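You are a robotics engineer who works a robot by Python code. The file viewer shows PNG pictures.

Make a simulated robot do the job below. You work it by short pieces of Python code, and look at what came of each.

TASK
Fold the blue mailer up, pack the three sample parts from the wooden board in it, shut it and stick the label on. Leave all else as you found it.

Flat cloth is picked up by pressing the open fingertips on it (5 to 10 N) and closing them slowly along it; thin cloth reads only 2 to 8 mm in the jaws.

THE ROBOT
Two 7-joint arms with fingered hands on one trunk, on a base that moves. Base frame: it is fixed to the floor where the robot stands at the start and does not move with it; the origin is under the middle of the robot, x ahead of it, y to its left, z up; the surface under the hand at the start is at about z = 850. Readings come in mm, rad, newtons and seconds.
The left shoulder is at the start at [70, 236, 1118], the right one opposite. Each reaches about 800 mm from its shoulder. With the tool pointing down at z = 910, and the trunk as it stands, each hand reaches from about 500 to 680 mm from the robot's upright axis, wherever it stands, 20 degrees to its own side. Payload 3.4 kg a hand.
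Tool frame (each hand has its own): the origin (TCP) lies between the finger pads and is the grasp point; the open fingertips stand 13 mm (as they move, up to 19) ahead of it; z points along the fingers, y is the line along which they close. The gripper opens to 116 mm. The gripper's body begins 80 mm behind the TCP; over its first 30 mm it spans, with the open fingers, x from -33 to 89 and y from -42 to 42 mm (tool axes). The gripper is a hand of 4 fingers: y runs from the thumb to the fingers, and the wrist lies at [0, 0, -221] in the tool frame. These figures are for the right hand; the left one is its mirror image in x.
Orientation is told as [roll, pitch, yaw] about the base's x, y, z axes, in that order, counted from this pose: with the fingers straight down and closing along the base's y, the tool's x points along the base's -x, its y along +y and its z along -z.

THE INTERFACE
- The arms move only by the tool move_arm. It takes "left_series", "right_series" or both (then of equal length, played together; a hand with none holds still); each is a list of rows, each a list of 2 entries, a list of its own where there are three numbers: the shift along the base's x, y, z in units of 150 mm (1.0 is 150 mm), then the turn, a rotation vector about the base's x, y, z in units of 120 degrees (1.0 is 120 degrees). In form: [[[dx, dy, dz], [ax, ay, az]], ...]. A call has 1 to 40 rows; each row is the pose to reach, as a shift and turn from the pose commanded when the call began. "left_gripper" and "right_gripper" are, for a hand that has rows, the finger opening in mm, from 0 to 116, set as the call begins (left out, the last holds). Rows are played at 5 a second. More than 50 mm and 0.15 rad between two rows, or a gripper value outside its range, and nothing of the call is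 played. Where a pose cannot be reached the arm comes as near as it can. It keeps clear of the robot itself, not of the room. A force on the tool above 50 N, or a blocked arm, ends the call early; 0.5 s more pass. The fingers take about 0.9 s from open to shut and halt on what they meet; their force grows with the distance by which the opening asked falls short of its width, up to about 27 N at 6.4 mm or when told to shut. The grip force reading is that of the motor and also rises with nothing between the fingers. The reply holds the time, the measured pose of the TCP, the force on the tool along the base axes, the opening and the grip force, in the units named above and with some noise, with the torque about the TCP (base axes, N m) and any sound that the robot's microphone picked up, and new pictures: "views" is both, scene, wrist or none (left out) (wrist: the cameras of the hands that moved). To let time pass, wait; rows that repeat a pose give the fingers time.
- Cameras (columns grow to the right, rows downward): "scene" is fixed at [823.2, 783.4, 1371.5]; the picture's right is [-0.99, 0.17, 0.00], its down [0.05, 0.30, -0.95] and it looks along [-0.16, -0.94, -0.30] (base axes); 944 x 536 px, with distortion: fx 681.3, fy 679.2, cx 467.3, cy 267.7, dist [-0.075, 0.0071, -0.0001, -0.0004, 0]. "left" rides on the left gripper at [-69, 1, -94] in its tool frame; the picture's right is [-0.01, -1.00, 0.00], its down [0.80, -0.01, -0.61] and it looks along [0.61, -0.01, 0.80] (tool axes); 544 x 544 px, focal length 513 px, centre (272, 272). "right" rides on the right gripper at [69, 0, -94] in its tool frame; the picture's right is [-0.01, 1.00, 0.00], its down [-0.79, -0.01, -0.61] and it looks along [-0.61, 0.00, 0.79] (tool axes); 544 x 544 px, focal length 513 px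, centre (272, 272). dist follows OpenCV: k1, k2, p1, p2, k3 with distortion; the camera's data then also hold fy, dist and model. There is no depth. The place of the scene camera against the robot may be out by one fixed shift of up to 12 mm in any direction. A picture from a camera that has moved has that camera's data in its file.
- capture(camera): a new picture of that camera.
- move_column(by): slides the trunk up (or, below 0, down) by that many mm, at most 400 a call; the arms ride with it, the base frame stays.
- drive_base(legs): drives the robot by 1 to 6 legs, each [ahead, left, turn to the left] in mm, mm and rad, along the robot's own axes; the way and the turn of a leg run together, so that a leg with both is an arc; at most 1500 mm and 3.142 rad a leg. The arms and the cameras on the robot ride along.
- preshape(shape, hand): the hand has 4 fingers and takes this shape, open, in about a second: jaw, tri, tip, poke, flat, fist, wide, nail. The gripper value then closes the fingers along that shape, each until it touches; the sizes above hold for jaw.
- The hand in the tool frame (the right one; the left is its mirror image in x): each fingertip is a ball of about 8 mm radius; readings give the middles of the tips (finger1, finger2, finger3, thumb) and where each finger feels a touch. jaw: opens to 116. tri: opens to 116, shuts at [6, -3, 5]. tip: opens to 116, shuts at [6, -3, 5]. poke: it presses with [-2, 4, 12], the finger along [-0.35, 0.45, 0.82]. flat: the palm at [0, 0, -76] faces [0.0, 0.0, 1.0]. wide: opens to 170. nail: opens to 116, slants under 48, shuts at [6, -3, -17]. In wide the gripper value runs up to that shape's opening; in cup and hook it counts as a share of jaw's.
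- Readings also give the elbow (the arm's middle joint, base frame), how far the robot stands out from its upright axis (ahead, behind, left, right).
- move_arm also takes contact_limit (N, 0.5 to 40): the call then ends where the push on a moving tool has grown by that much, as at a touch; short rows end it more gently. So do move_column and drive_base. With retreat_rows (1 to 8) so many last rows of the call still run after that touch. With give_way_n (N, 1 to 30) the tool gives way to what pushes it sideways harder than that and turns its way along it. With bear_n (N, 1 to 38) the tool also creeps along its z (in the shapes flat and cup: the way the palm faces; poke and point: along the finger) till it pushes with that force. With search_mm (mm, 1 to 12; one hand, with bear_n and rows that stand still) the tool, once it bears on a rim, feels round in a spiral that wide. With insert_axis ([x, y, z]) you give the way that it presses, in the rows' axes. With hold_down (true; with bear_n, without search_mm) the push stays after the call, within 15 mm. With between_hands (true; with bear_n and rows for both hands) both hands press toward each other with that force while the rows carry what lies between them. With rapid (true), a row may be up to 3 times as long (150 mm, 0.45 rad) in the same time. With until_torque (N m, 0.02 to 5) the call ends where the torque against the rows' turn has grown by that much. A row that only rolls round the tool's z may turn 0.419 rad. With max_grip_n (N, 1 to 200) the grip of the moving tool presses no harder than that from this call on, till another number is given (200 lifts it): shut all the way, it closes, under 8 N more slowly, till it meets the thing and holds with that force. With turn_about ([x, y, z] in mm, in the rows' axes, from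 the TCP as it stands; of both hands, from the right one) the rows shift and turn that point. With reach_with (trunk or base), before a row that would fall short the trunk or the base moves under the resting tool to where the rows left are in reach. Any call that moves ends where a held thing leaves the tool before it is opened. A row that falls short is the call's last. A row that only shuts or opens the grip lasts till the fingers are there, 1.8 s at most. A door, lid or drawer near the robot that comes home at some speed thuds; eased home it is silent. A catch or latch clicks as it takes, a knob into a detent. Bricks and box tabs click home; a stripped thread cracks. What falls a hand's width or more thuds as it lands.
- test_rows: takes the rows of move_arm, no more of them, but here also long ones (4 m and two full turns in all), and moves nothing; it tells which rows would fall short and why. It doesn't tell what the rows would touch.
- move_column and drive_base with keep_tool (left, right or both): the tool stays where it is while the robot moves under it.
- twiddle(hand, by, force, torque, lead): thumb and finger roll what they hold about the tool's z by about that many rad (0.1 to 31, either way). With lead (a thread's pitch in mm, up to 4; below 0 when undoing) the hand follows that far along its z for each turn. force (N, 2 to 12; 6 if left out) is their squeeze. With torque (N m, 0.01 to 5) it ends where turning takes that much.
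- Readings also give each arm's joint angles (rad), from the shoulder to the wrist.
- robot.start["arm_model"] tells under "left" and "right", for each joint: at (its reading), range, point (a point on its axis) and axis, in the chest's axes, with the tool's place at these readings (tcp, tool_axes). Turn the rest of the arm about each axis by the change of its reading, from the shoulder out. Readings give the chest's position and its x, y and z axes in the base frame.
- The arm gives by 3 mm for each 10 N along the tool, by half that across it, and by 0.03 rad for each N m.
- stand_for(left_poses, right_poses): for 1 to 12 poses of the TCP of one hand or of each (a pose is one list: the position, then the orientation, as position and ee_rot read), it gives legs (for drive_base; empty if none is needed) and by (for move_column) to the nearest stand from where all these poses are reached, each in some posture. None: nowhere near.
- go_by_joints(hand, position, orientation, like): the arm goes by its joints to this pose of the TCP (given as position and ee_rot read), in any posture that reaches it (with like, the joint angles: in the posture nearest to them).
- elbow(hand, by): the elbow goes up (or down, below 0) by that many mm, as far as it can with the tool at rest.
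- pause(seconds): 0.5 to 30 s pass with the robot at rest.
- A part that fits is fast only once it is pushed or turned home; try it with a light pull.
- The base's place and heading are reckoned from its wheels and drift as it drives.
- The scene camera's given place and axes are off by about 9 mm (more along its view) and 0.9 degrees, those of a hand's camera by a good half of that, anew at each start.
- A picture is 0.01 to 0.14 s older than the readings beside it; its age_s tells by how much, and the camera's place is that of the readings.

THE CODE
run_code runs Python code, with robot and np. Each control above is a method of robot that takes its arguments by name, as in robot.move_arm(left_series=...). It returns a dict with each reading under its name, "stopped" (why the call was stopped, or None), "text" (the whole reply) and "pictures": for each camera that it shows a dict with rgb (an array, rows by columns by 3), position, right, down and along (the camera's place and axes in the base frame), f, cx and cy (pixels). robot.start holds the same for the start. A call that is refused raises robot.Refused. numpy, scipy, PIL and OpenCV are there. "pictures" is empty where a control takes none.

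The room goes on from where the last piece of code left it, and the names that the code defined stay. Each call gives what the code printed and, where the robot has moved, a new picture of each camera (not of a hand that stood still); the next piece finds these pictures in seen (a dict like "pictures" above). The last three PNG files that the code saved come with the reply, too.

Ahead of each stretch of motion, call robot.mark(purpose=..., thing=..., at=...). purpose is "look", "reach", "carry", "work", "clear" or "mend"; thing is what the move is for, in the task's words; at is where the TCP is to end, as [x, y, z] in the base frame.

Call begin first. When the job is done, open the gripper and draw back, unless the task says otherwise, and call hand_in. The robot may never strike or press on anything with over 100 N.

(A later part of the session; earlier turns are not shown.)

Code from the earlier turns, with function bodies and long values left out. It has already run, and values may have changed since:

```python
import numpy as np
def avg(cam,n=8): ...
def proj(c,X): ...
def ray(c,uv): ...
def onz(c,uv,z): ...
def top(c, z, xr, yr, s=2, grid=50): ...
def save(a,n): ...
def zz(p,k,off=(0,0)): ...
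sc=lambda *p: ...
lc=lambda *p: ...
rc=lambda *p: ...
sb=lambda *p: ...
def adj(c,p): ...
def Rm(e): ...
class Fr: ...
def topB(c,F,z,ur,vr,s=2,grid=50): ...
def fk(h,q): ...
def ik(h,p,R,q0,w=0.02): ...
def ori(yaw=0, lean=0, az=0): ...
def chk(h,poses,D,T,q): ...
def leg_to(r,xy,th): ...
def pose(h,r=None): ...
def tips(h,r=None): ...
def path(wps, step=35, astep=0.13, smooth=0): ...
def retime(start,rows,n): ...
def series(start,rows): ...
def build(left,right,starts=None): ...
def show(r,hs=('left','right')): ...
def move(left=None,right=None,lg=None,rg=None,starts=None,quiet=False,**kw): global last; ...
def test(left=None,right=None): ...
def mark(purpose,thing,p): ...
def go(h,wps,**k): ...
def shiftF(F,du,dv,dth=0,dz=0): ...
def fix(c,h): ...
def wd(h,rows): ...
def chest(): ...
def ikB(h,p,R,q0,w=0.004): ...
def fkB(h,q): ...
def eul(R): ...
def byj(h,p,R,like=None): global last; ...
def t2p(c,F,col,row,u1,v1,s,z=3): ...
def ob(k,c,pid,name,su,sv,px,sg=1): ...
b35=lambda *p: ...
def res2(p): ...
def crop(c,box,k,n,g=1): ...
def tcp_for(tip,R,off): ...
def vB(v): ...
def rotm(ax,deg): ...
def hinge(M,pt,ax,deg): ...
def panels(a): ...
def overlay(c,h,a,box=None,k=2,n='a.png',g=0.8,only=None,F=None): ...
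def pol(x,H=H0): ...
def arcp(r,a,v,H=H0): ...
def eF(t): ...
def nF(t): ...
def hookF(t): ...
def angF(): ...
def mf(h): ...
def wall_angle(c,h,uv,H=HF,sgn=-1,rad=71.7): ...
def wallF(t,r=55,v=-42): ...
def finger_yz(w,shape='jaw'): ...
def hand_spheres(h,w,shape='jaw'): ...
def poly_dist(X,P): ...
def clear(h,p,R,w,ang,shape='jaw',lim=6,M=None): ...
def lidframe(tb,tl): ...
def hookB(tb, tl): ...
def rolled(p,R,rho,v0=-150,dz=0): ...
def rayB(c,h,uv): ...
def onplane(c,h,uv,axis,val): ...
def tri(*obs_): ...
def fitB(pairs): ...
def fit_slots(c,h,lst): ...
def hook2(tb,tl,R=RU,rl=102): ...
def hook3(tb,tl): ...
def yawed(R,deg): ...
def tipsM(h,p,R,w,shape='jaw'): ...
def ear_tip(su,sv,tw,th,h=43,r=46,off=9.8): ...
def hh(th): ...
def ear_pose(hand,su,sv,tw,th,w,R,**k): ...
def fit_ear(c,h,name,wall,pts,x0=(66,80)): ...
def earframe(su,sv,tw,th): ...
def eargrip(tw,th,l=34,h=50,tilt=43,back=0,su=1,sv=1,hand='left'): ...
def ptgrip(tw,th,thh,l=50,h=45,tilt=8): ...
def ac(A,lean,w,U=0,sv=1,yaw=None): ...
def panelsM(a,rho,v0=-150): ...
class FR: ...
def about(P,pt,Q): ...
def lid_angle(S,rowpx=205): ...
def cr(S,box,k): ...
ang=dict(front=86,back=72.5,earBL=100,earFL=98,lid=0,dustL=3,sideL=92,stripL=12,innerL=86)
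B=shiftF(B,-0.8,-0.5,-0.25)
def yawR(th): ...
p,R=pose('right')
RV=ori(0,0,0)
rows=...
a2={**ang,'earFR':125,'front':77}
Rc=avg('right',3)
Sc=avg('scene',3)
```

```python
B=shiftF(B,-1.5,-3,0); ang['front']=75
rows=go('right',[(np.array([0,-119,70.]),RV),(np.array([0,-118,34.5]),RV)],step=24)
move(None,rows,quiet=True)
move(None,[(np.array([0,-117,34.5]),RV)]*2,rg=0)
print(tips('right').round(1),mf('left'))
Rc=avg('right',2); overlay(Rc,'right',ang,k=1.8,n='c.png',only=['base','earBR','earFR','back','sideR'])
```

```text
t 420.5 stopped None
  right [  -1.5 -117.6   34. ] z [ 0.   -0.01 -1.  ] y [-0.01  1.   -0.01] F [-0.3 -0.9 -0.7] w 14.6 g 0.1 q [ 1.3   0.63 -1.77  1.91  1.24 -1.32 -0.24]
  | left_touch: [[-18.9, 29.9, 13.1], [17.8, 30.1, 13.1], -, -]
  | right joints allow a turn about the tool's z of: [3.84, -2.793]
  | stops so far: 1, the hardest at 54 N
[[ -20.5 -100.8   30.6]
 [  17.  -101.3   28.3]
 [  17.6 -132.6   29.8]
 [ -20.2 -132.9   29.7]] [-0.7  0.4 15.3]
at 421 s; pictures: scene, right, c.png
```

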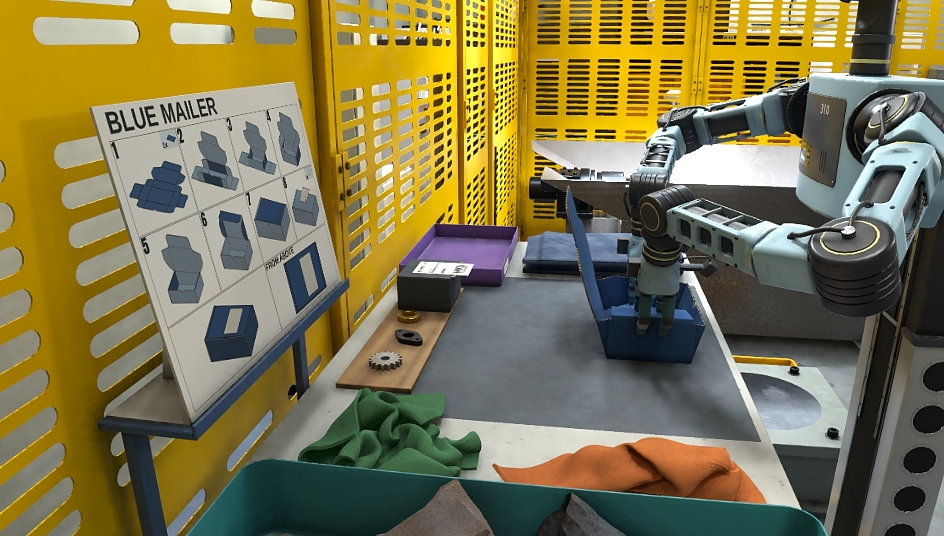

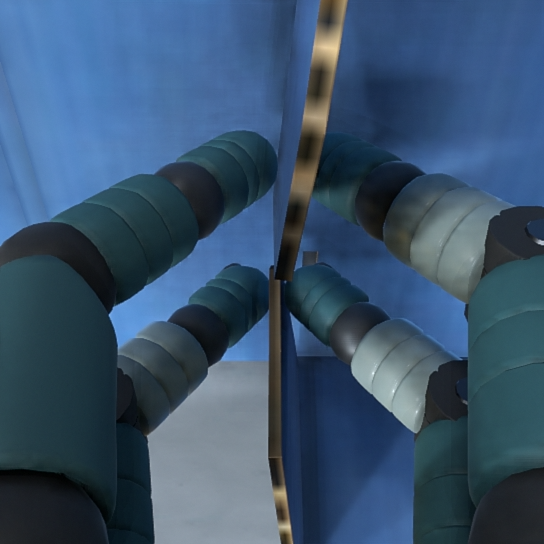

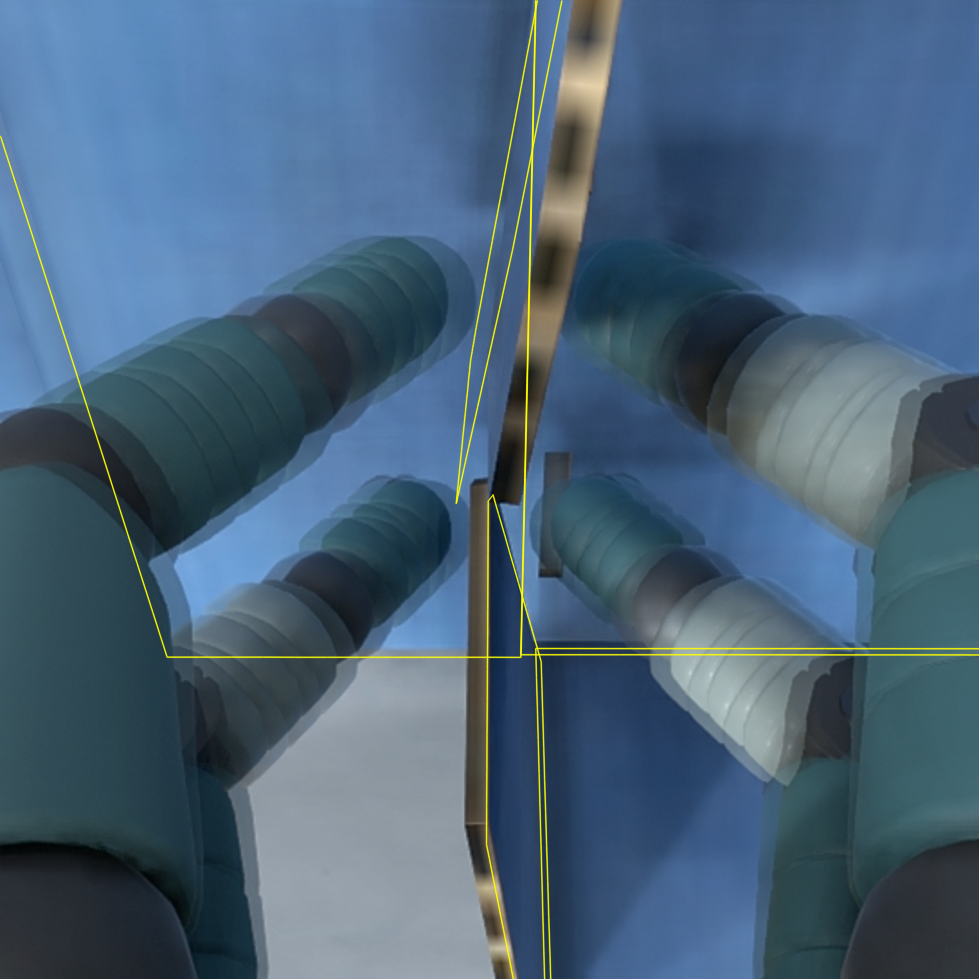

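```python
last=robot.pause(seconds=0.6); print(last['right_touch'],last['right_width'],last['right_grip_force'])
if all(t is not None and t!='-' for t in last['right_touch']) and last['right_grip_force']>20:
    pl,Rl=pose('left'); pr,Rr=pose('right'); print(pl,pr)
    ll=[(pl+[0,0,d],Rl) for d in(6,11,11,11,11,11)]
    rr=[(pr+[0,dv,dz],Rr) for dv,dz in((0,0),(0,0),(2,-4),(5,-9),(8,-13),(10,-16))]
    mark('work','front and back walls of the mailer',rr[-1][0])
    move(ll,rr); print(tips('left').round(1),tips('right').round(1))
    Rc=avg('right',2); Sc=avg('scene',3); Lc=avg('left',2); ang.update(front=89,back=89,earBR=92,earFR=92,earBL=88,earFL=88,sideL=87,stripL=30,innerL=60)
    overlay(Lc,'left',ang,k=1.8,n='b.png',only=['sideL','stripL','innerL','back']); overlay(Sc,'scene',ang,box=(540,160,840,440),k=4,n='a.png')
```

```text
[[19.2, 4.5, 4.2], [-19.0, 1.1, 3.7], [-17.7, -0.7, 4.4], [19.6, 1.7, 3.2]] 0.5 26.9
[  3.27929462 101.03099559  75.5       ] [  -1.36248564 -116.45715093   34.3       ]
t 423.8 stopped None
  left [  1.9 103.2  80.7] z [-0.   -0.34 -0.94] y [ 0.   -0.94  0.34] F [ 0.4 -0.2  0.8] w 41.1 g 0.1 q [ 0.73  0.92 -1.02  2.08 -1.88  1.35  2.57]
  right [  -1.  -102.5   26.8] z [ 0. -0. -1.] y [-0.01  1.   -0.  ] F [-2.   5.5 22.8] w 1.7 g 27.0 q [ 1.28  0.58 -1.77  1.87  1.22 -1.31 -0.23]
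  | left_touch: [[-18.9, 26.4, 11.7], [19.0, 25.5, 11.4], -, -]
  | right_touch: [[18.1, 4.4, 2.8], [-17.5, 2.2, 3.0], [-19.1, -1.8, 2.8], [17.2, 1.5, 2.6]]
  | left joints allow a turn about the tool's z of: [5.585, -0.873]
  | right joints allow a turn about the tool's z of: [4.189, -2.793]
  | stops so far: 1, the hardest at 54 N
[[-17.6  74.3  85.5]
 [ 20.7  74.5  85.2]
 [ 21.1 128.5  66.4]
 [-17.7 128.6  65.8]] [[ -19.8  -92.5   23.1]
 [  18.4  -94.9   23.8]
 [  17.6 -107.3   24. ]
 [ -18.7 -105.6   24.4]]
at 424 s; pictures: scene, right, left, b.png, a.png
```

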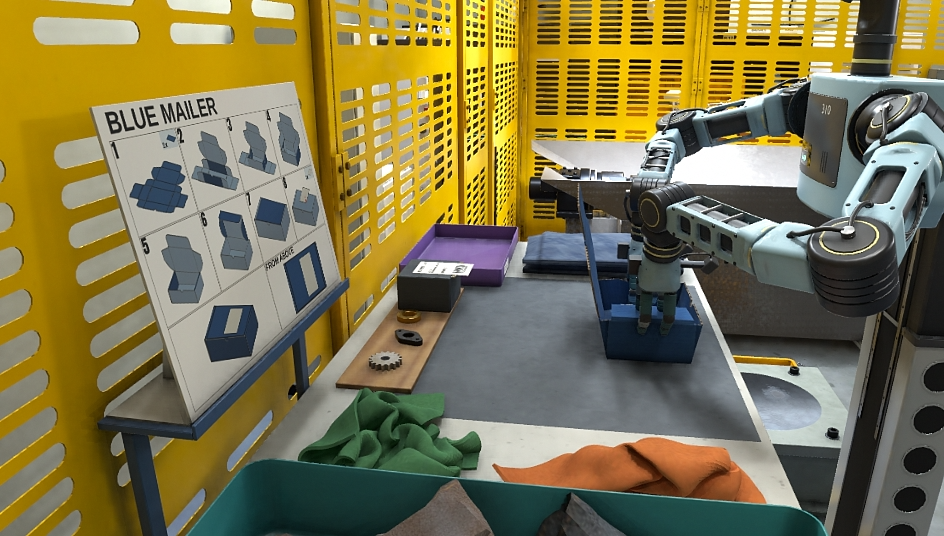

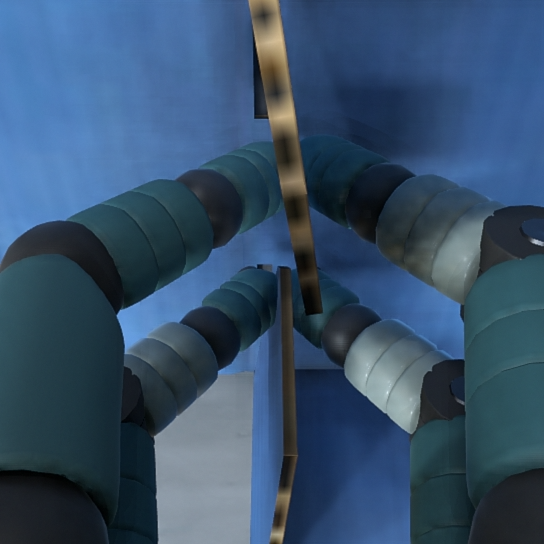

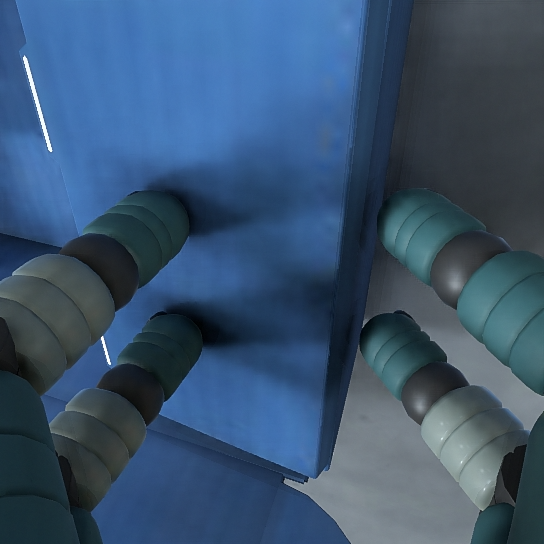

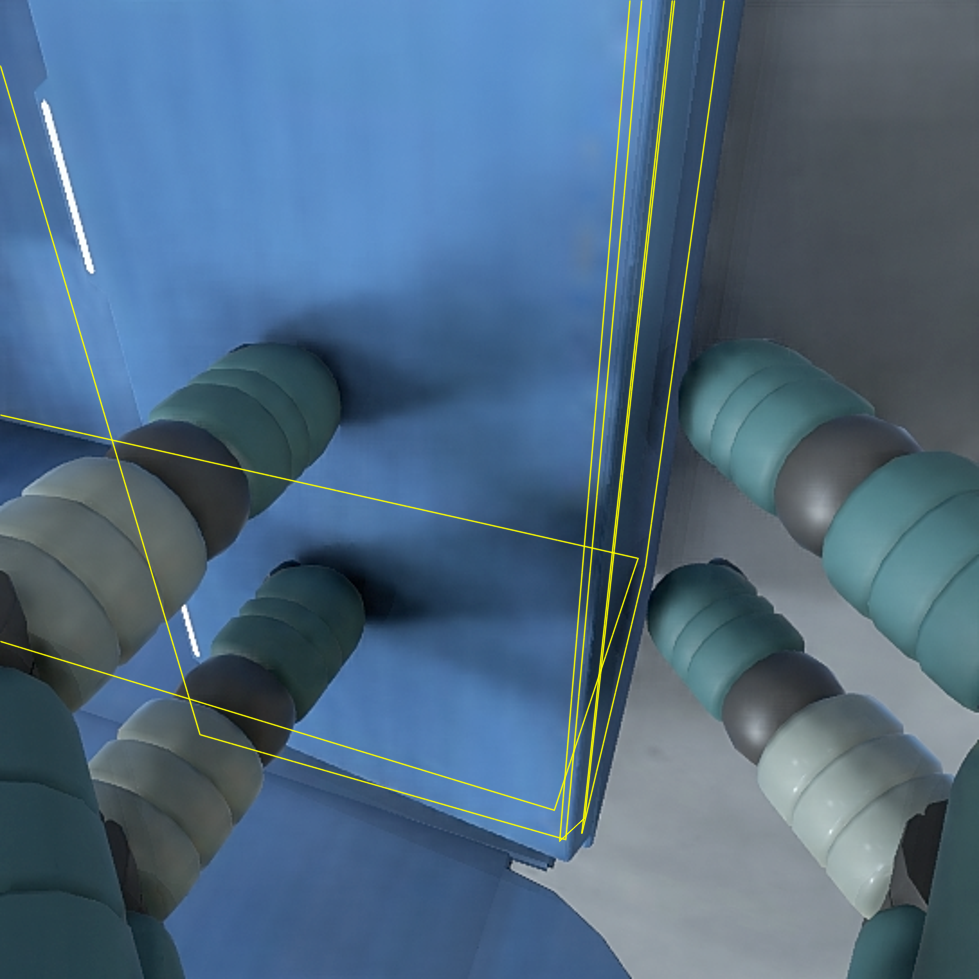

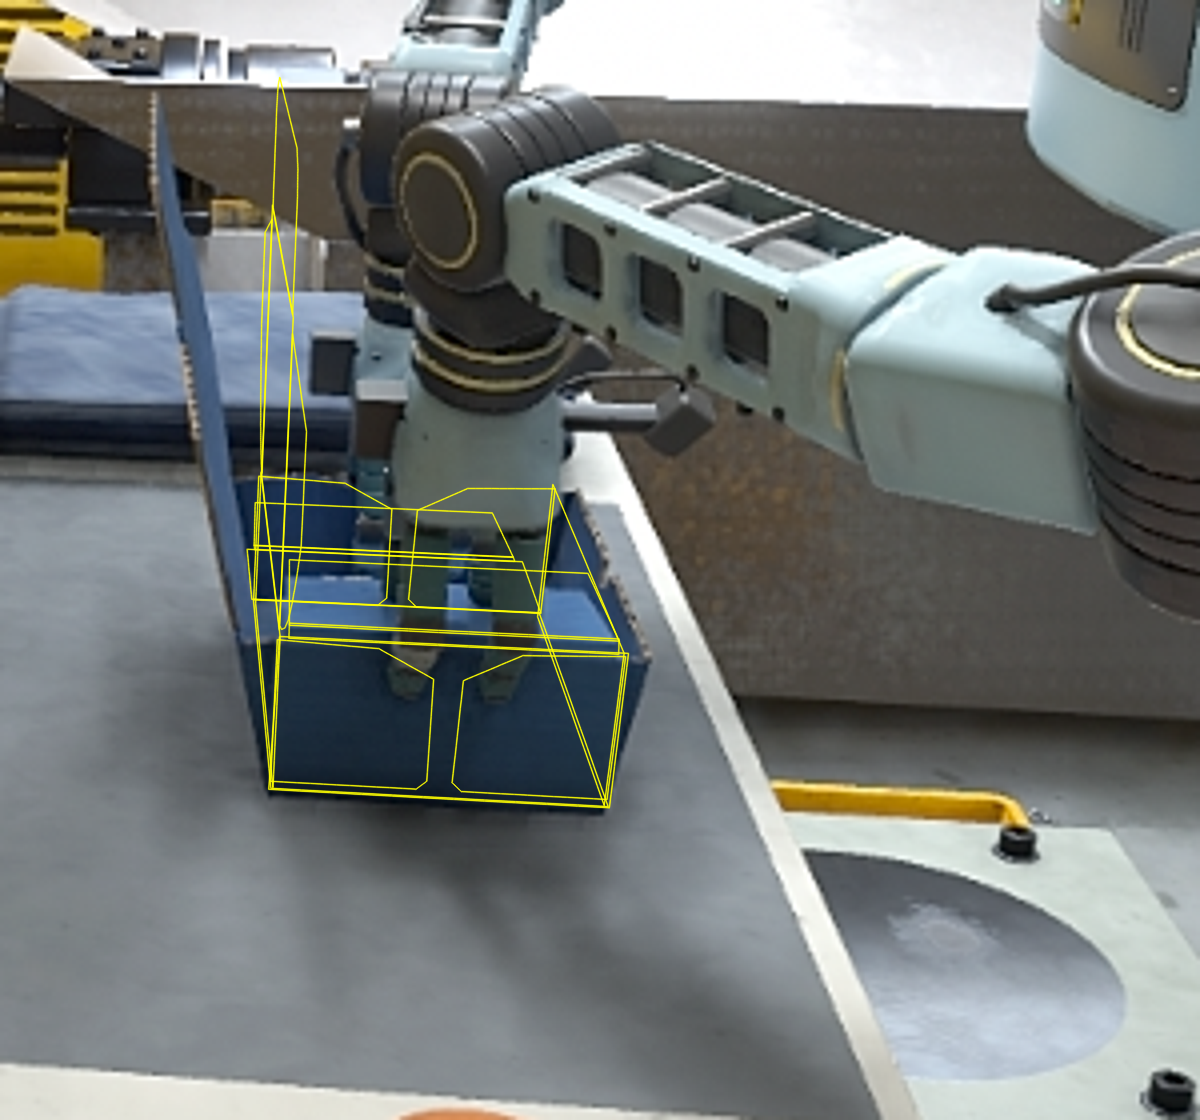

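```python
pr,Rr=pose('right')
move(None,[(pr+[0,d,0],Rr) for d in(6,12,17)]); print(tips('right').round(1),mf('left'))
Rc=avg('right',2); Sc=avg('scene',3)
ang.update(earBR=112,earFR=112)
overlay(Sc,'scene',ang,box=(540,160,840,440),k=4,n='a.png')
```

```text
t 424.8 stopped None
  right [ -1.6 -89.5  21.9] z [ 0. -0. -1.] y [-0.  1. -0.] F [-1.3 -2.8 10.4] w 1.8 g 27.0 q [ 1.27  0.53 -1.76  1.84  1.22 -1.32 -0.2 ]
  | left_touch: [-, [18.9, 27.1, 12.2], -, -]
  | right_touch: [[16.8, 4.6, 2.6], [-16.5, 2.6, 4.1], [-19.9, -2.2, 3.5], [20.1, 1.1, 2.0]]
  | right joints allow a turn about the tool's z of: [4.189, -2.793]
  | stops so far: 1, the hardest at 54 N
[[-20.9 -80.6  19. ]
 [ 17.7 -81.9  18.8]
 [ 18.  -94.6  19.2]
 [-18.5 -93.4  20. ]] [-0.7  0.5  1.9]
at 425 s; pictures: scene, right, a.png
```

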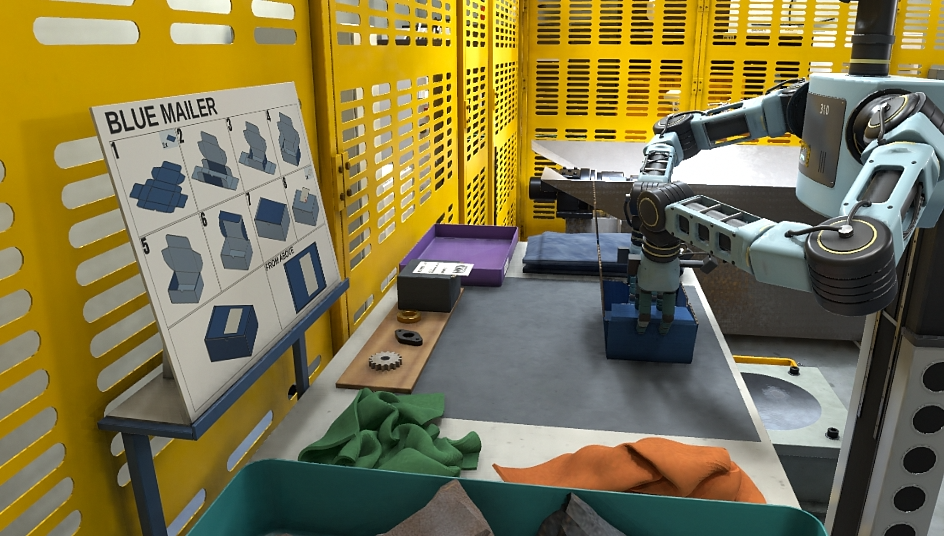

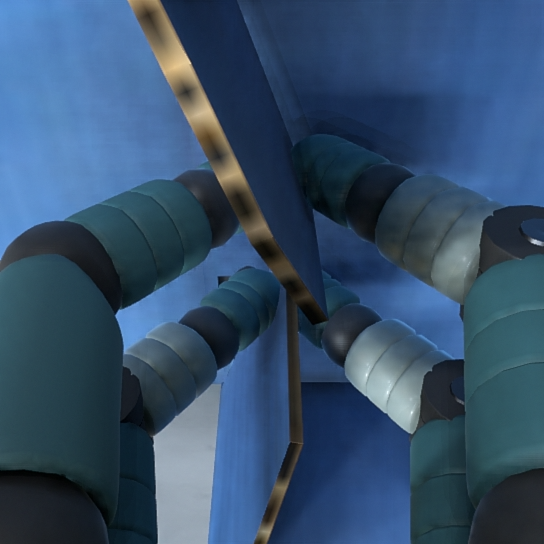

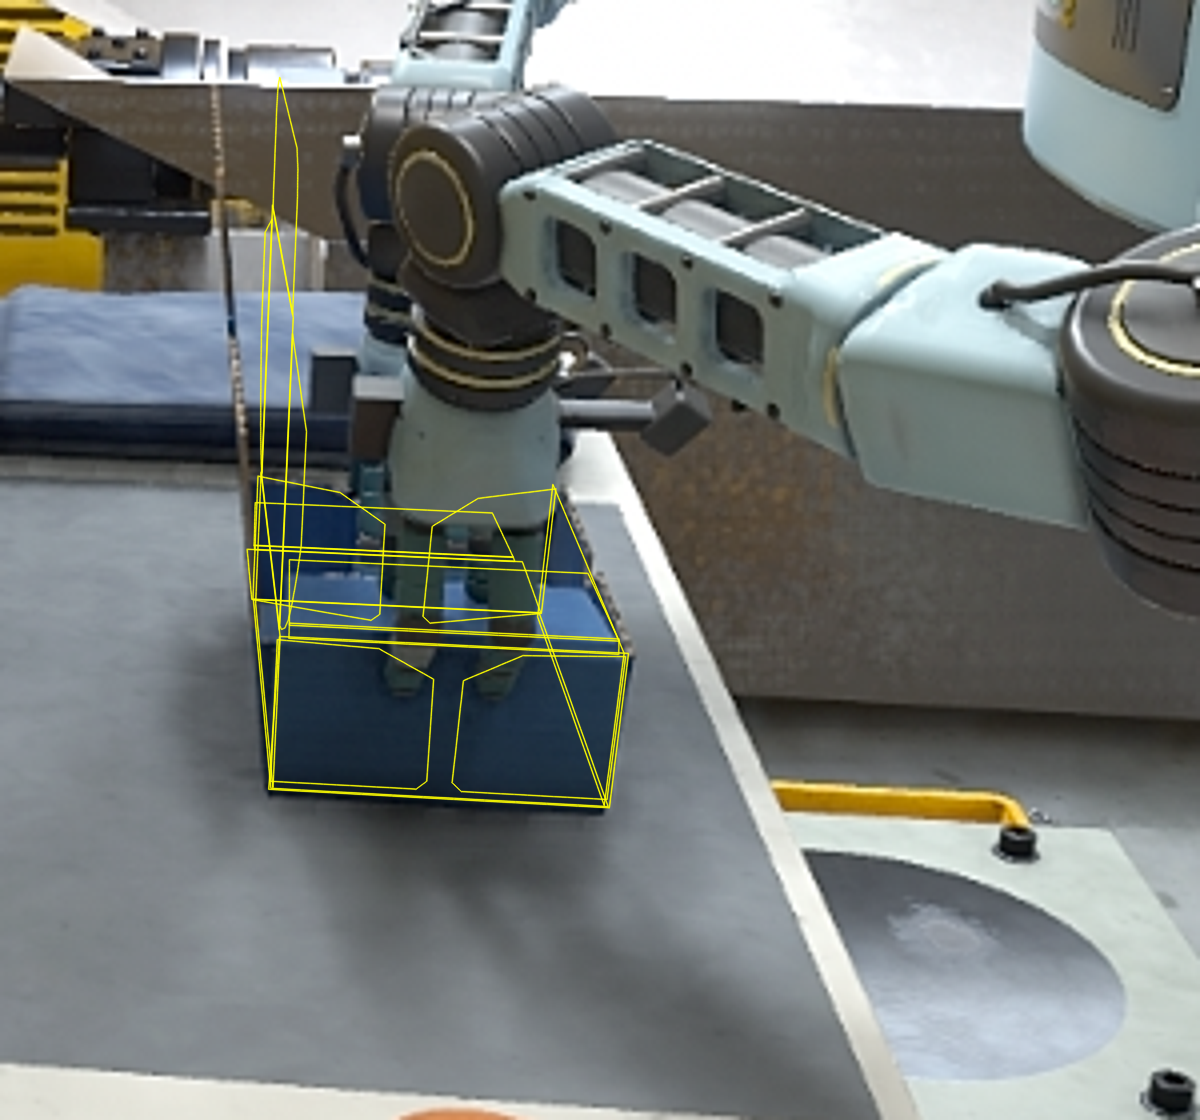

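```python
move(None,[pose('right')]*4,bear_n=18,insert_axis=vB((0,0,-1)),hold_down=True)
mark('work','left inner wall of the mailer',ac((125,42),0,8)[0])
move(go('left',[ac((126.5,56),12,42),ac((126.5,54),2,42)],step=6,astep=0.05),contact_limit=8); print(tips('left').round(1),mf('right'))
Lc=avg('left',2); Sc=avg('scene',2); ang.update(front=87,back=86,sideL=88,stripL=55,innerL=75)
overlay(Lc,'left',ang,k=1.8,n='b.png',only=['sideL','stripL','innerL','back','base']); overlay(Sc,'scene',ang,box=(540,160,840,440),k=4,n='a.png')
```

```text
t 426.1 stopped None
  right [ -0.9 -88.2  18.4] z [ 0. -0. -1.] y [-0.  1. -0.] F [-2.  -0.3 13. ] w 1.8 g 26.8 q [ 1.26  0.52 -1.77  1.83  1.21 -1.32 -0.2 ]
  | left_mean force: [0.47, 0.14, 0.81]
  | left_touch: [[-17.5, 29.3, 12.8], -, -, -]
  | right_mean force: [-1.79, -1.2, 11.51]
  | right_still pressing with: 18
  | right_touch: [[16.3, 5.5, 2.8], [-16.6, 2.9, 3.3], [-20.3, -1.8, 3.8], [18.7, 0.9, 1.9]]
  | right joints allow a turn about the tool's z of: [4.189, -2.793]
  | stops so far: 1, the hardest at 54 N
t 428.0 stopped None
  left [ 0.6 96.9 60.7] z [-0.   -0.03 -1.  ] y [-0.   -1.    0.03] F [-0.2 -0.5  2.3] w 42.2 g 0.0 q [ 0.84  0.71 -1.19  2.   -2.1   1.64  2.74]
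  | left_touch: [[-18.1, 25.3, 9.7], [18.9, 24.1, 8.4], -, -]
  | right_still pressing with: 18
  | right_touch: [[16.8, 4.5, 2.5], [-16.4, 3.7, 3.7], [-19.8, -2.3, 2.4], [18.5, 0.9, 1.8]]
  | left joints allow a turn about the tool's z of: [5.934, -0.524]
  | stops so far: 1, the hardest at 54 N
[[-18.6  65.7  56.9]
 [ 19.4  67.7  57.8]
 [ 19.9 125.3  55. ]
 [-18.9 125.8  54.3]] [-2.3  1.2 17.7]
at 428 s; pictures: scene, right, left, b.png, a.png
```

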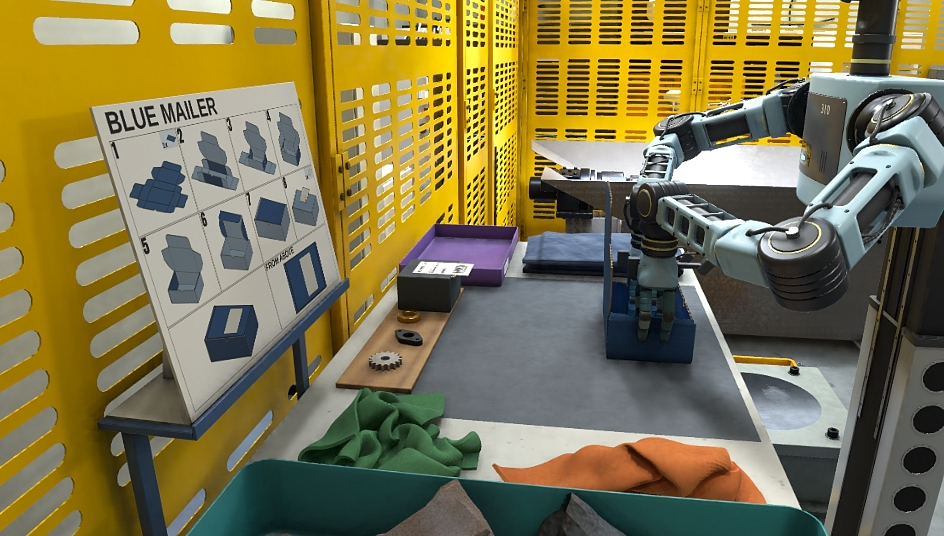

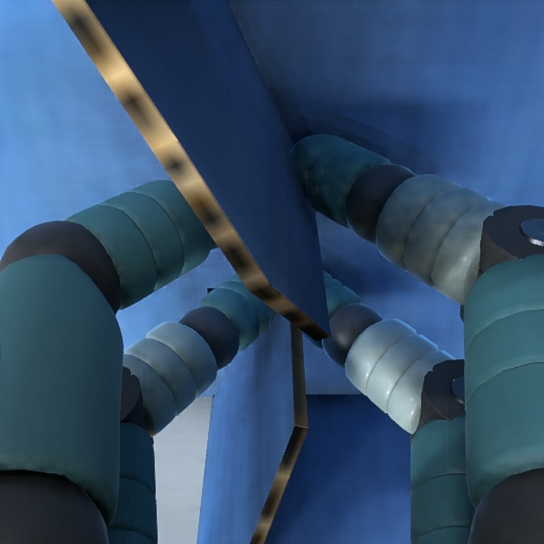

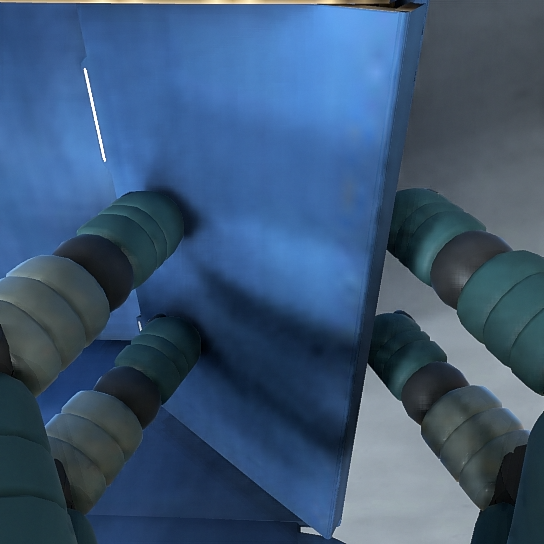

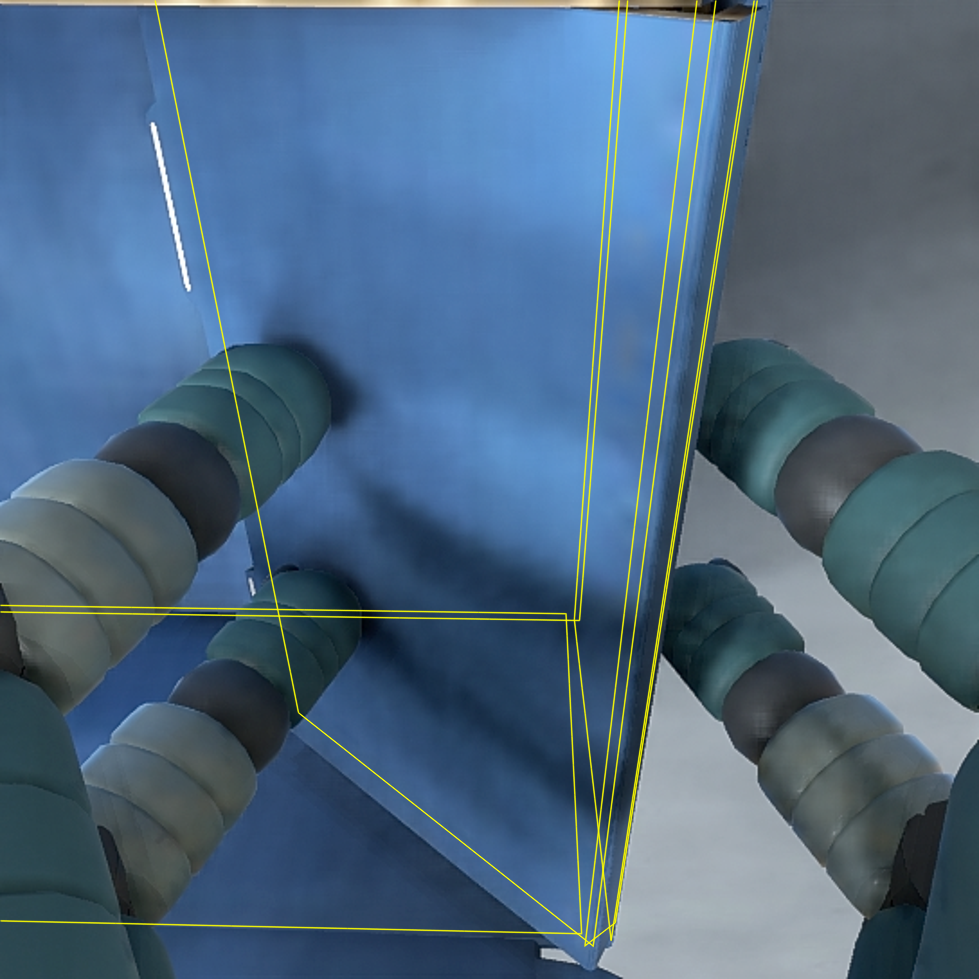

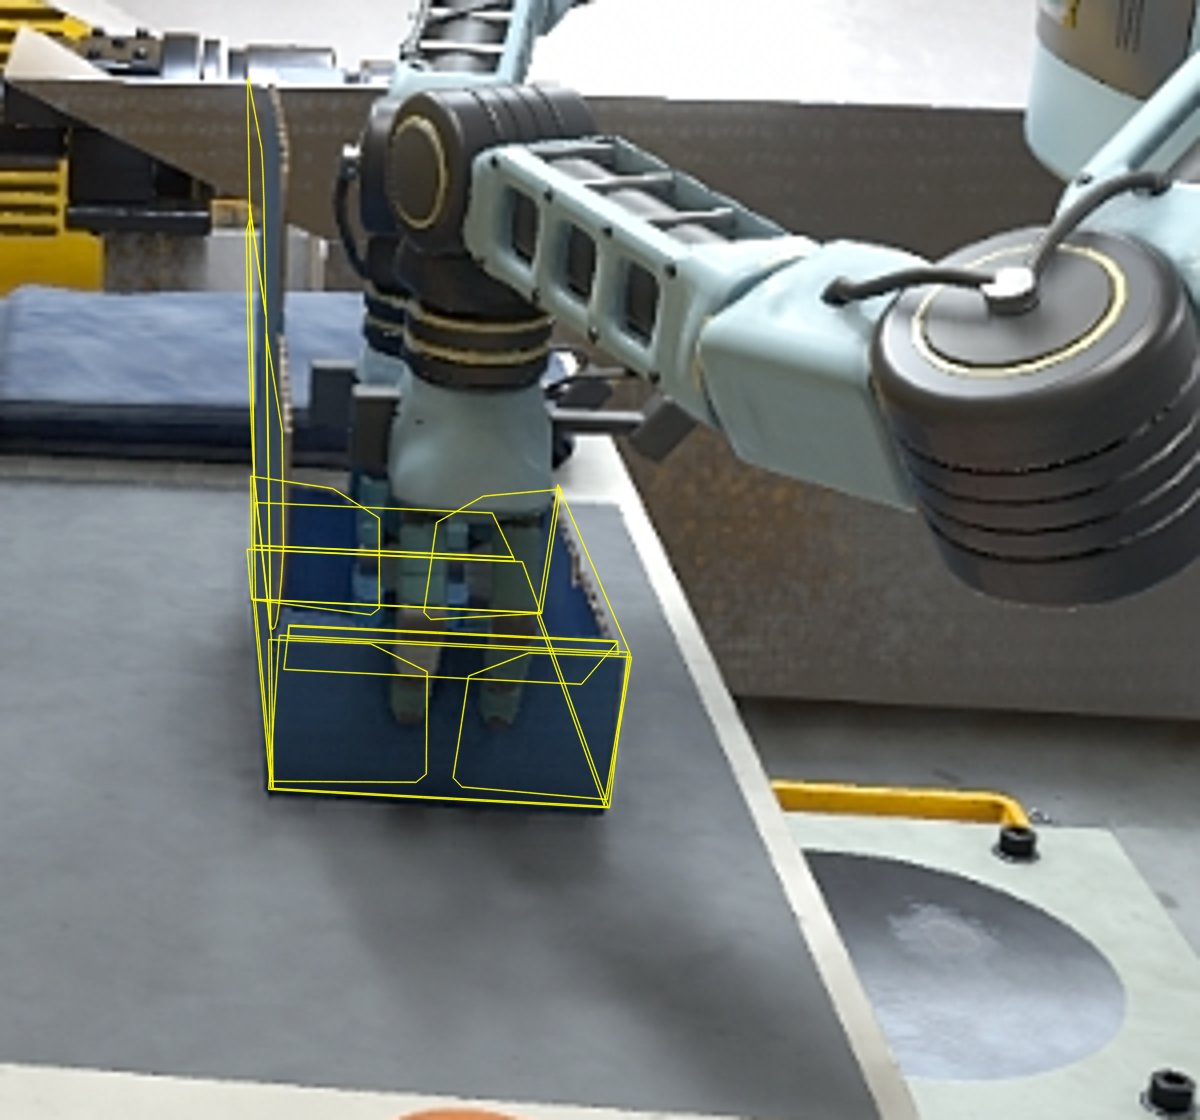

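```python
RL=ori(180,0,0)
rows=[(np.array([0,v,z]),RL) for v,z in((100,56),(104,52),(108,48),(111,45),(112.5,43),(112.5,42))]
move(rows,lg=0,max_grip_n=7.9); print(tips('left').round(1),mf('right'))
last=robot.pause(seconds=0.8); show(last,['left']); print(tips('left').round(1))
Lc=avg('left',2); Sc=avg('scene',2); ang.update(front=90,back=89,sideL=90,stripL=90,innerL=90,earBL=90,earFL=90)
overlay(Lc,'left',ang,k=1.8,n='b.png',only=['sideL','stripL','innerL','back','base']); overlay(Sc,'scene',ang,box=(540,160,840,440),k=4,n='a.png')
```

```text
t 429.8 stopped None
  left [ -1.1 113.6  41.3] z [ 0.  0. -1.] y [-0. -1. -0.] F [0.7 0.  2. ] w 15.8 g 4.1 q [ 0.82  0.74 -1.22  1.99 -2.14  1.62  2.72]
  | left_touch: [[-18.5, 25.1, 7.3], [18.1, 25.3, 8.6], [18.8, -1.3, 5.1], [-19.1, -1.8, 5.7]]
  | right_still pressing with: 18
  | right_touch: [[17.3, 5.6, 2.9], [-16.8, 3.4, 3.5], [-20.1, -2.2, 2.9], [19.3, 0.8, 2.1]]
  | left joints allow a turn about the tool's z of: [5.934, -0.698]
  | stops so far: 1, the hardest at 54 N
[[-19.3  82.3  36.4]
 [ 18.1  83.   36.6]
 [ 18.8 121.8  36.8]
 [-20.8 122.   36.4]] [-2.3 -0.1 19.1]
t 430.6 stopped None
  left [ -1.6 116.9  40.6] z [ 0.  0. -1.] y [ 0. -1. -0.] F [0.  4.2 0. ] w 12.7 g 7.8 q [ 0.82  0.74 -1.22  1.99 -2.14  1.62  2.72]
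  | left_mean force: [1.57, 3.77, 0.7]
  | left_touch: [[-18.7, 18.2, 5.3], [19.1, 19.2, 5.8], [19.3, 0.5, 3.9], [-19.2, 0.2, 2.9]]
  | right_mean force: [-2.42, 0.23, 18.29]
  | right_still pressing with: 18
  | right_touch: [[17.0, 5.4, 3.2], [-16.9, 2.7, 4.5], [-19.5, -2.3, 2.9], [19.3, 1.9, 1.9]]
  | stops so far: 1, the hardest at 54 N
[[-20.8  92.   36.6]
 [ 17.   91.1  37. ]
 [ 17.3 121.6  36.2]
 [-20.1 124.   37.7]]
at 431 s; pictures: scene, left, b.png, a.png
```

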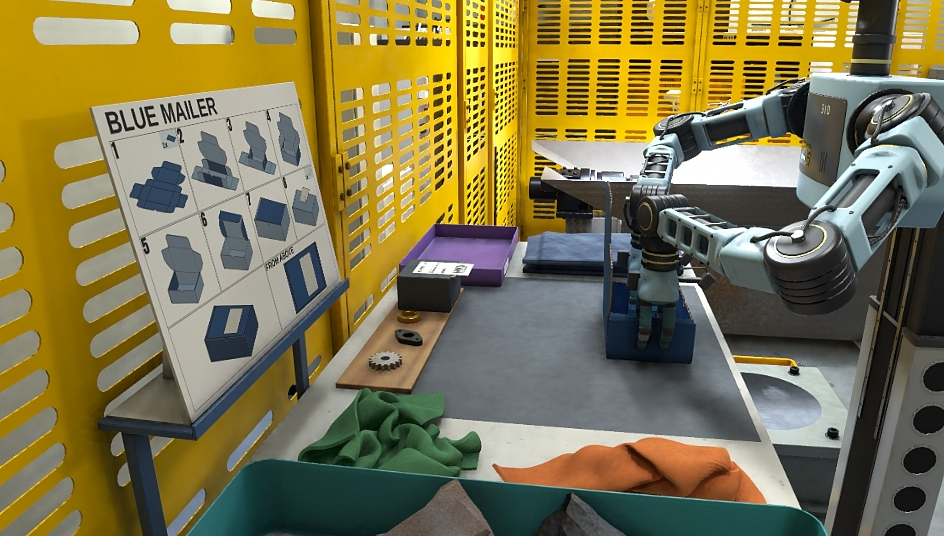

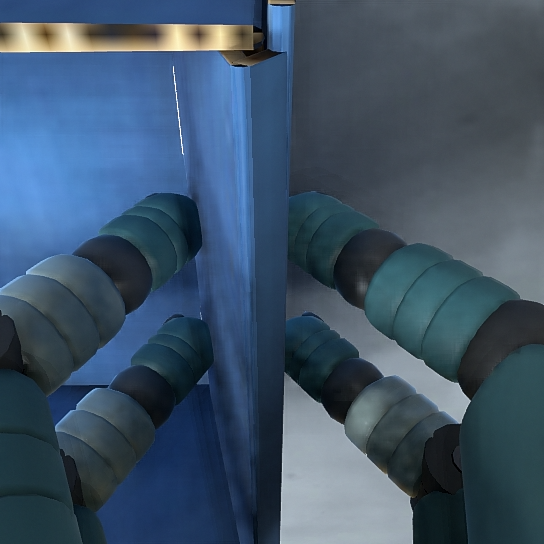

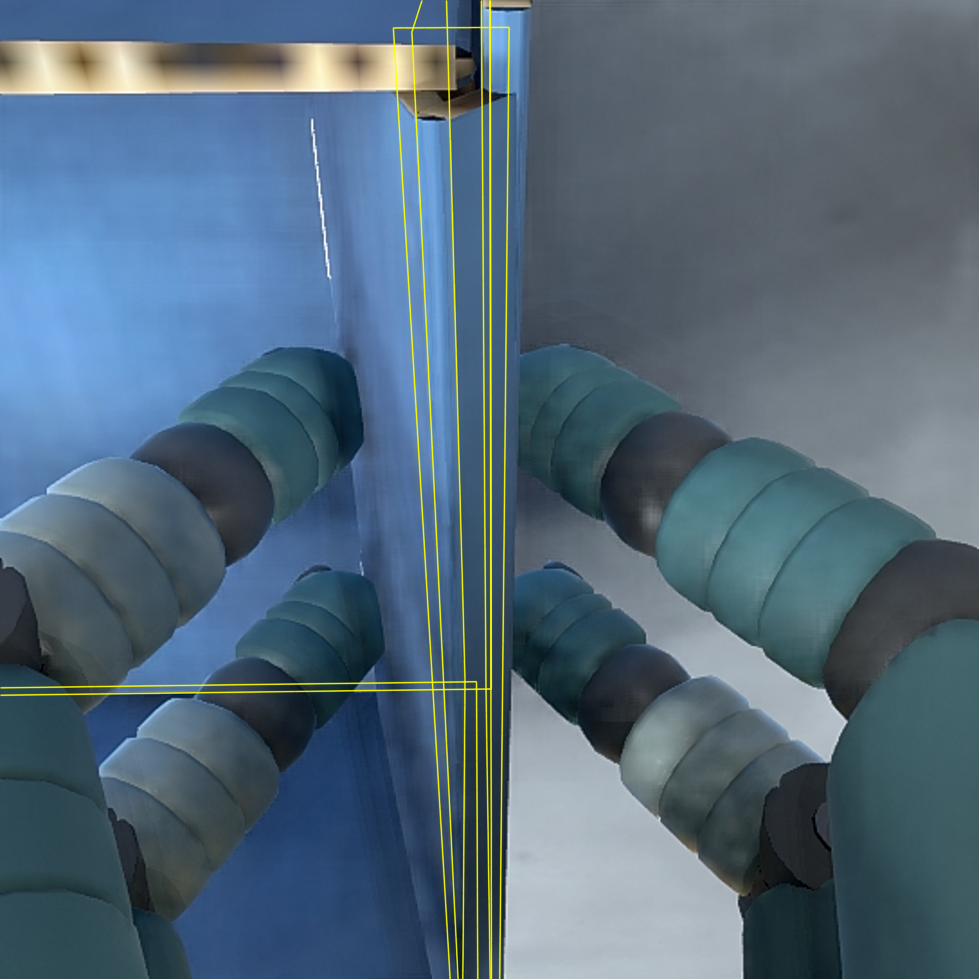

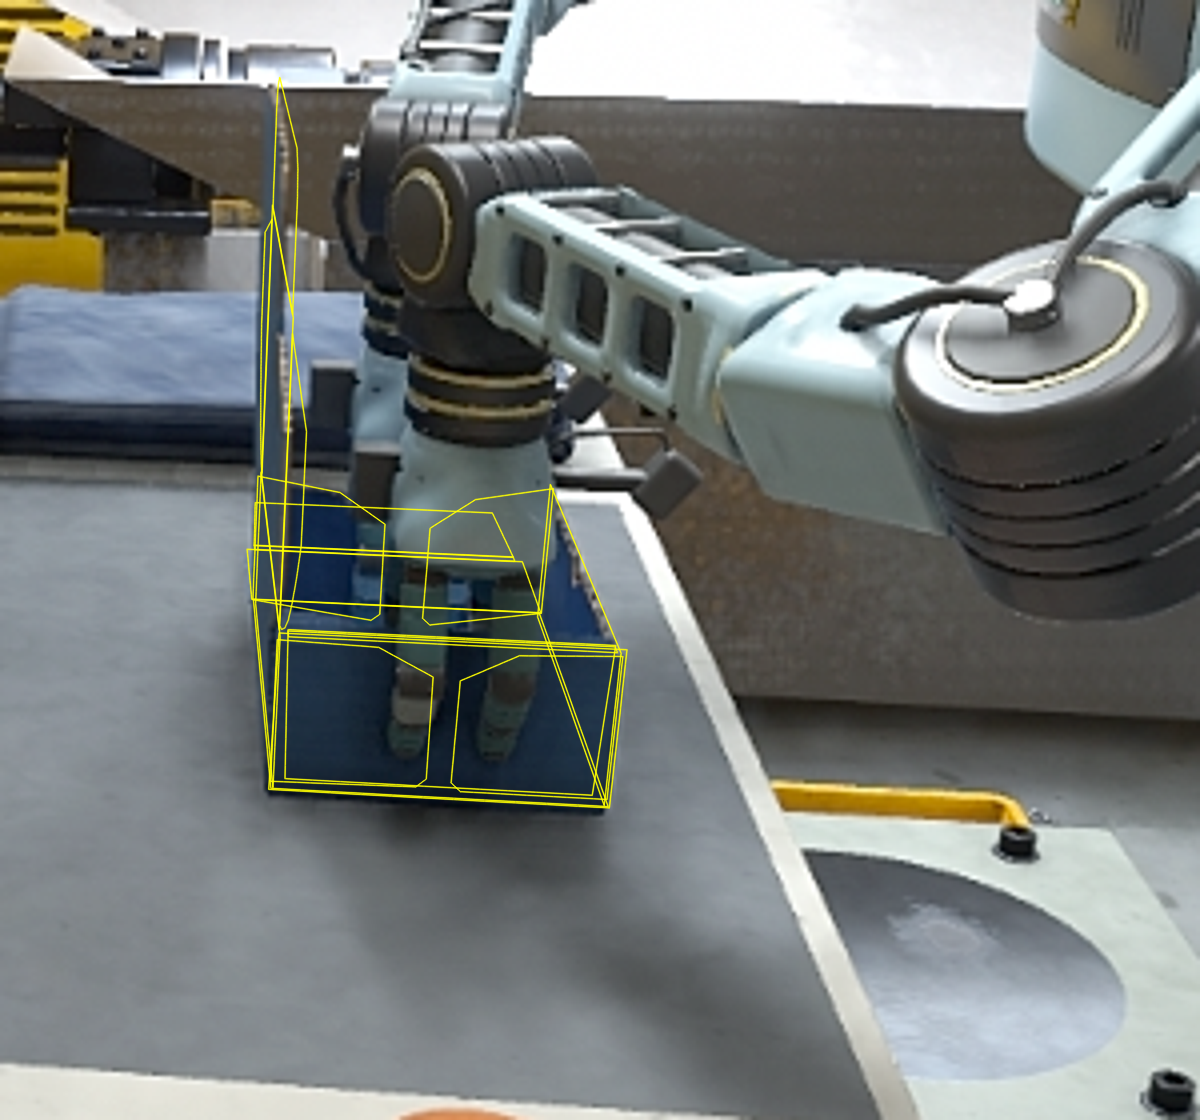

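```python
p,R=pose('left')
move([(p+[0,-1.5,-0.5],R),(p+[0,-2.5,-1],R),(p+[0,-2.5,-1],R),(p+[0,-2.5,-1],R)],lg=0,max_grip_n=200); print(tips('left').round(1),mf('right'))
Lc=avg('left',2); overlay(Lc,'left',None,k=1.8,n='b.png')
```

```text
t 431.5 stopped None
  left [ -0.7 116.   38.9] z [-0.    0.01 -1.  ] y [ 0.   -1.   -0.01] F [ 0.7 12.  -0.8] w 10.1 g 27.2 q [ 0.82  0.73 -1.22  1.98 -2.15  1.62  2.72]
  | left_mean force: [3.53, 10.93, 0.09]
  | left_touch: [[-18.7, 15.1, 3.6], [19.5, 15.7, 3.9], [19.5, 2.2, 2.4], [-18.9, 1.5, 1.6]]
  | right_mean force: [-2.73, -3.55, 19.19]
  | right_still pressing with: 18
  | right_touch: [[17.6, 4.2, 2.8], [-17.4, 3.1, 4.4], [-20.0, -2.0, 3.2], [19.7, 0.5, 1.8]]
  | left joints allow a turn about the tool's z of: [5.934, -0.698]
  | stops so far: 1, the hardest at 54 N
[[-20.   96.6  36.1]
 [ 18.8  96.4  36.1]
 [ 17.6 118.   37.2]
 [-19.7 118.9  37.4]] [-1.4 -4.2 19.2]
at 432 s; pictures: scene, b.png
```

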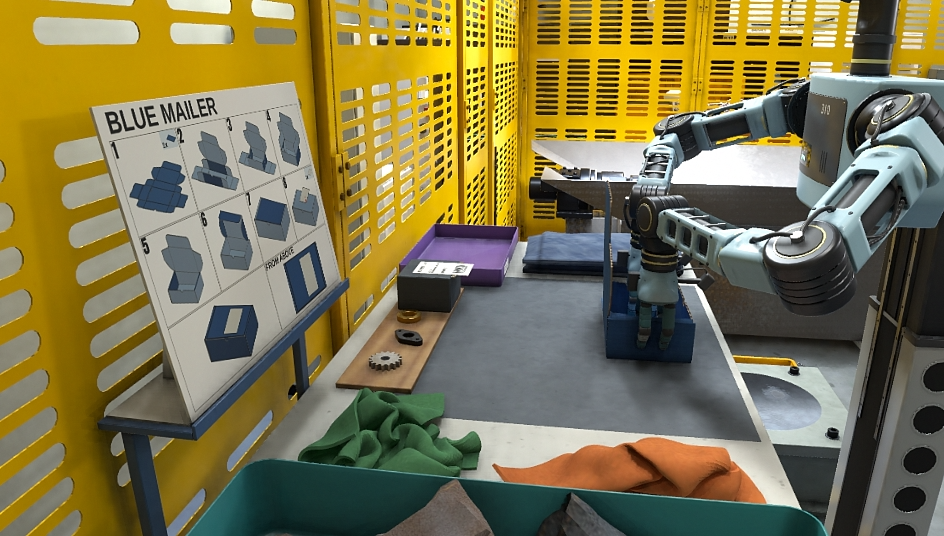

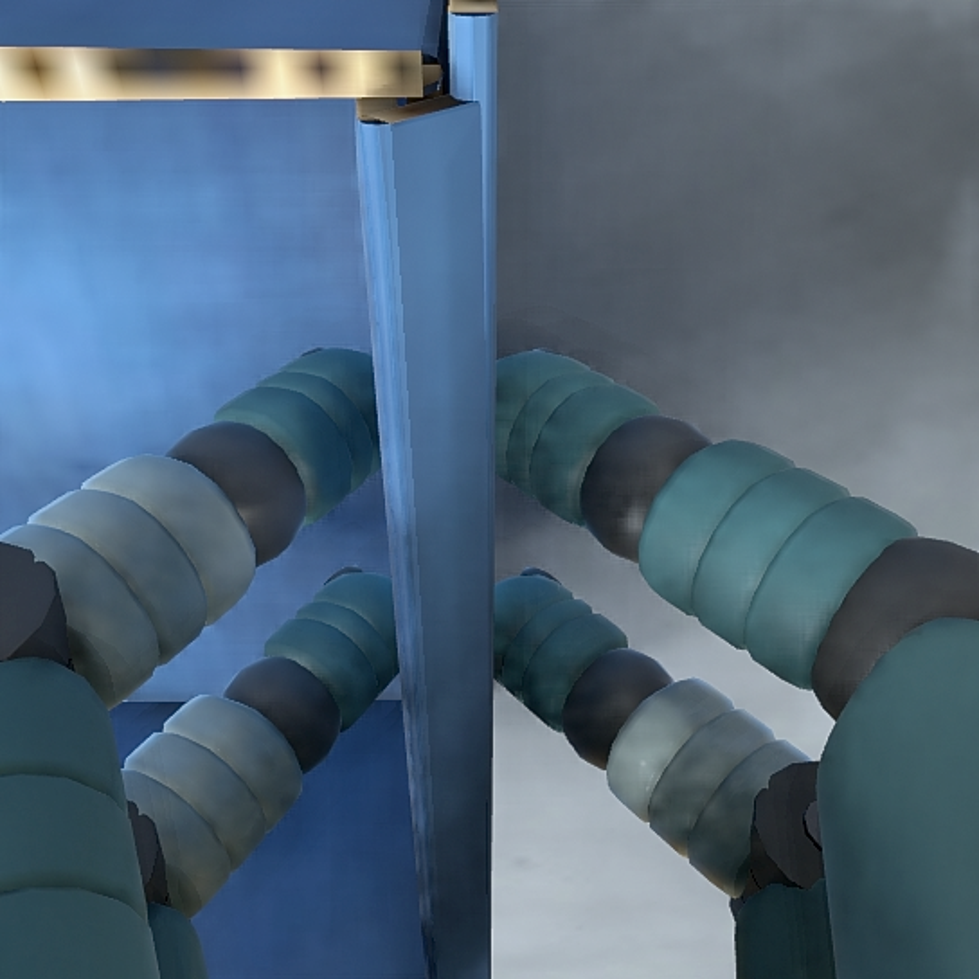

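```python
p,R=pose('left')
def leanin(R,d): return rotm((1,0,0),d)@R   # wrist toward -V
move([(p+[0,2.5,-1.5],R),(p+[0,4.5,-3.5],leanin(R,1)),(p+[0,5,-5.5],leanin(R,2)),(p+[0,5,-6.5],leanin(R,2.5))]); print(tips('left').round(1),mf('right'))
Lc=avg('left',2); overlay(Lc,'left',None,k=1.8,n='b.png')
```

```text
t 432.7 stopped None
  left [  0.6 118.5  35.4] z [ 0.    0.05 -1.  ] y [-0.   -1.   -0.05] F [-0.   7.8  9.6] w 10.6 g 27.1 q [ 0.82  0.71 -1.24  1.97 -2.17  1.65  2.73]
  | left_touch: [[-19.4, 14.1, 2.9], [18.9, 14.9, 2.7], [18.5, 3.5, 0.6], [-19.2, 3.0, 1.3]]
  | right_still pressing with: 18
  | right_touch: [[16.2, 4.7, 2.9], [-16.9, 2.0, 4.7], [-19.9, -2.0, 4.1], [19.6, 1.7, 1.6]]
  | left joints allow a turn about the tool's z of: [5.934, -0.698]
  | stops so far: 1, the hardest at 54 N
[[-18.1  99.5  31.5]
 [ 20.   99.2  31.6]
 [ 19.8 119.7  34.6]
 [-18.6 119.8  34.1]] [ 0.4 -3.9 18.2]
at 433 s; pictures: scene, b.png
```

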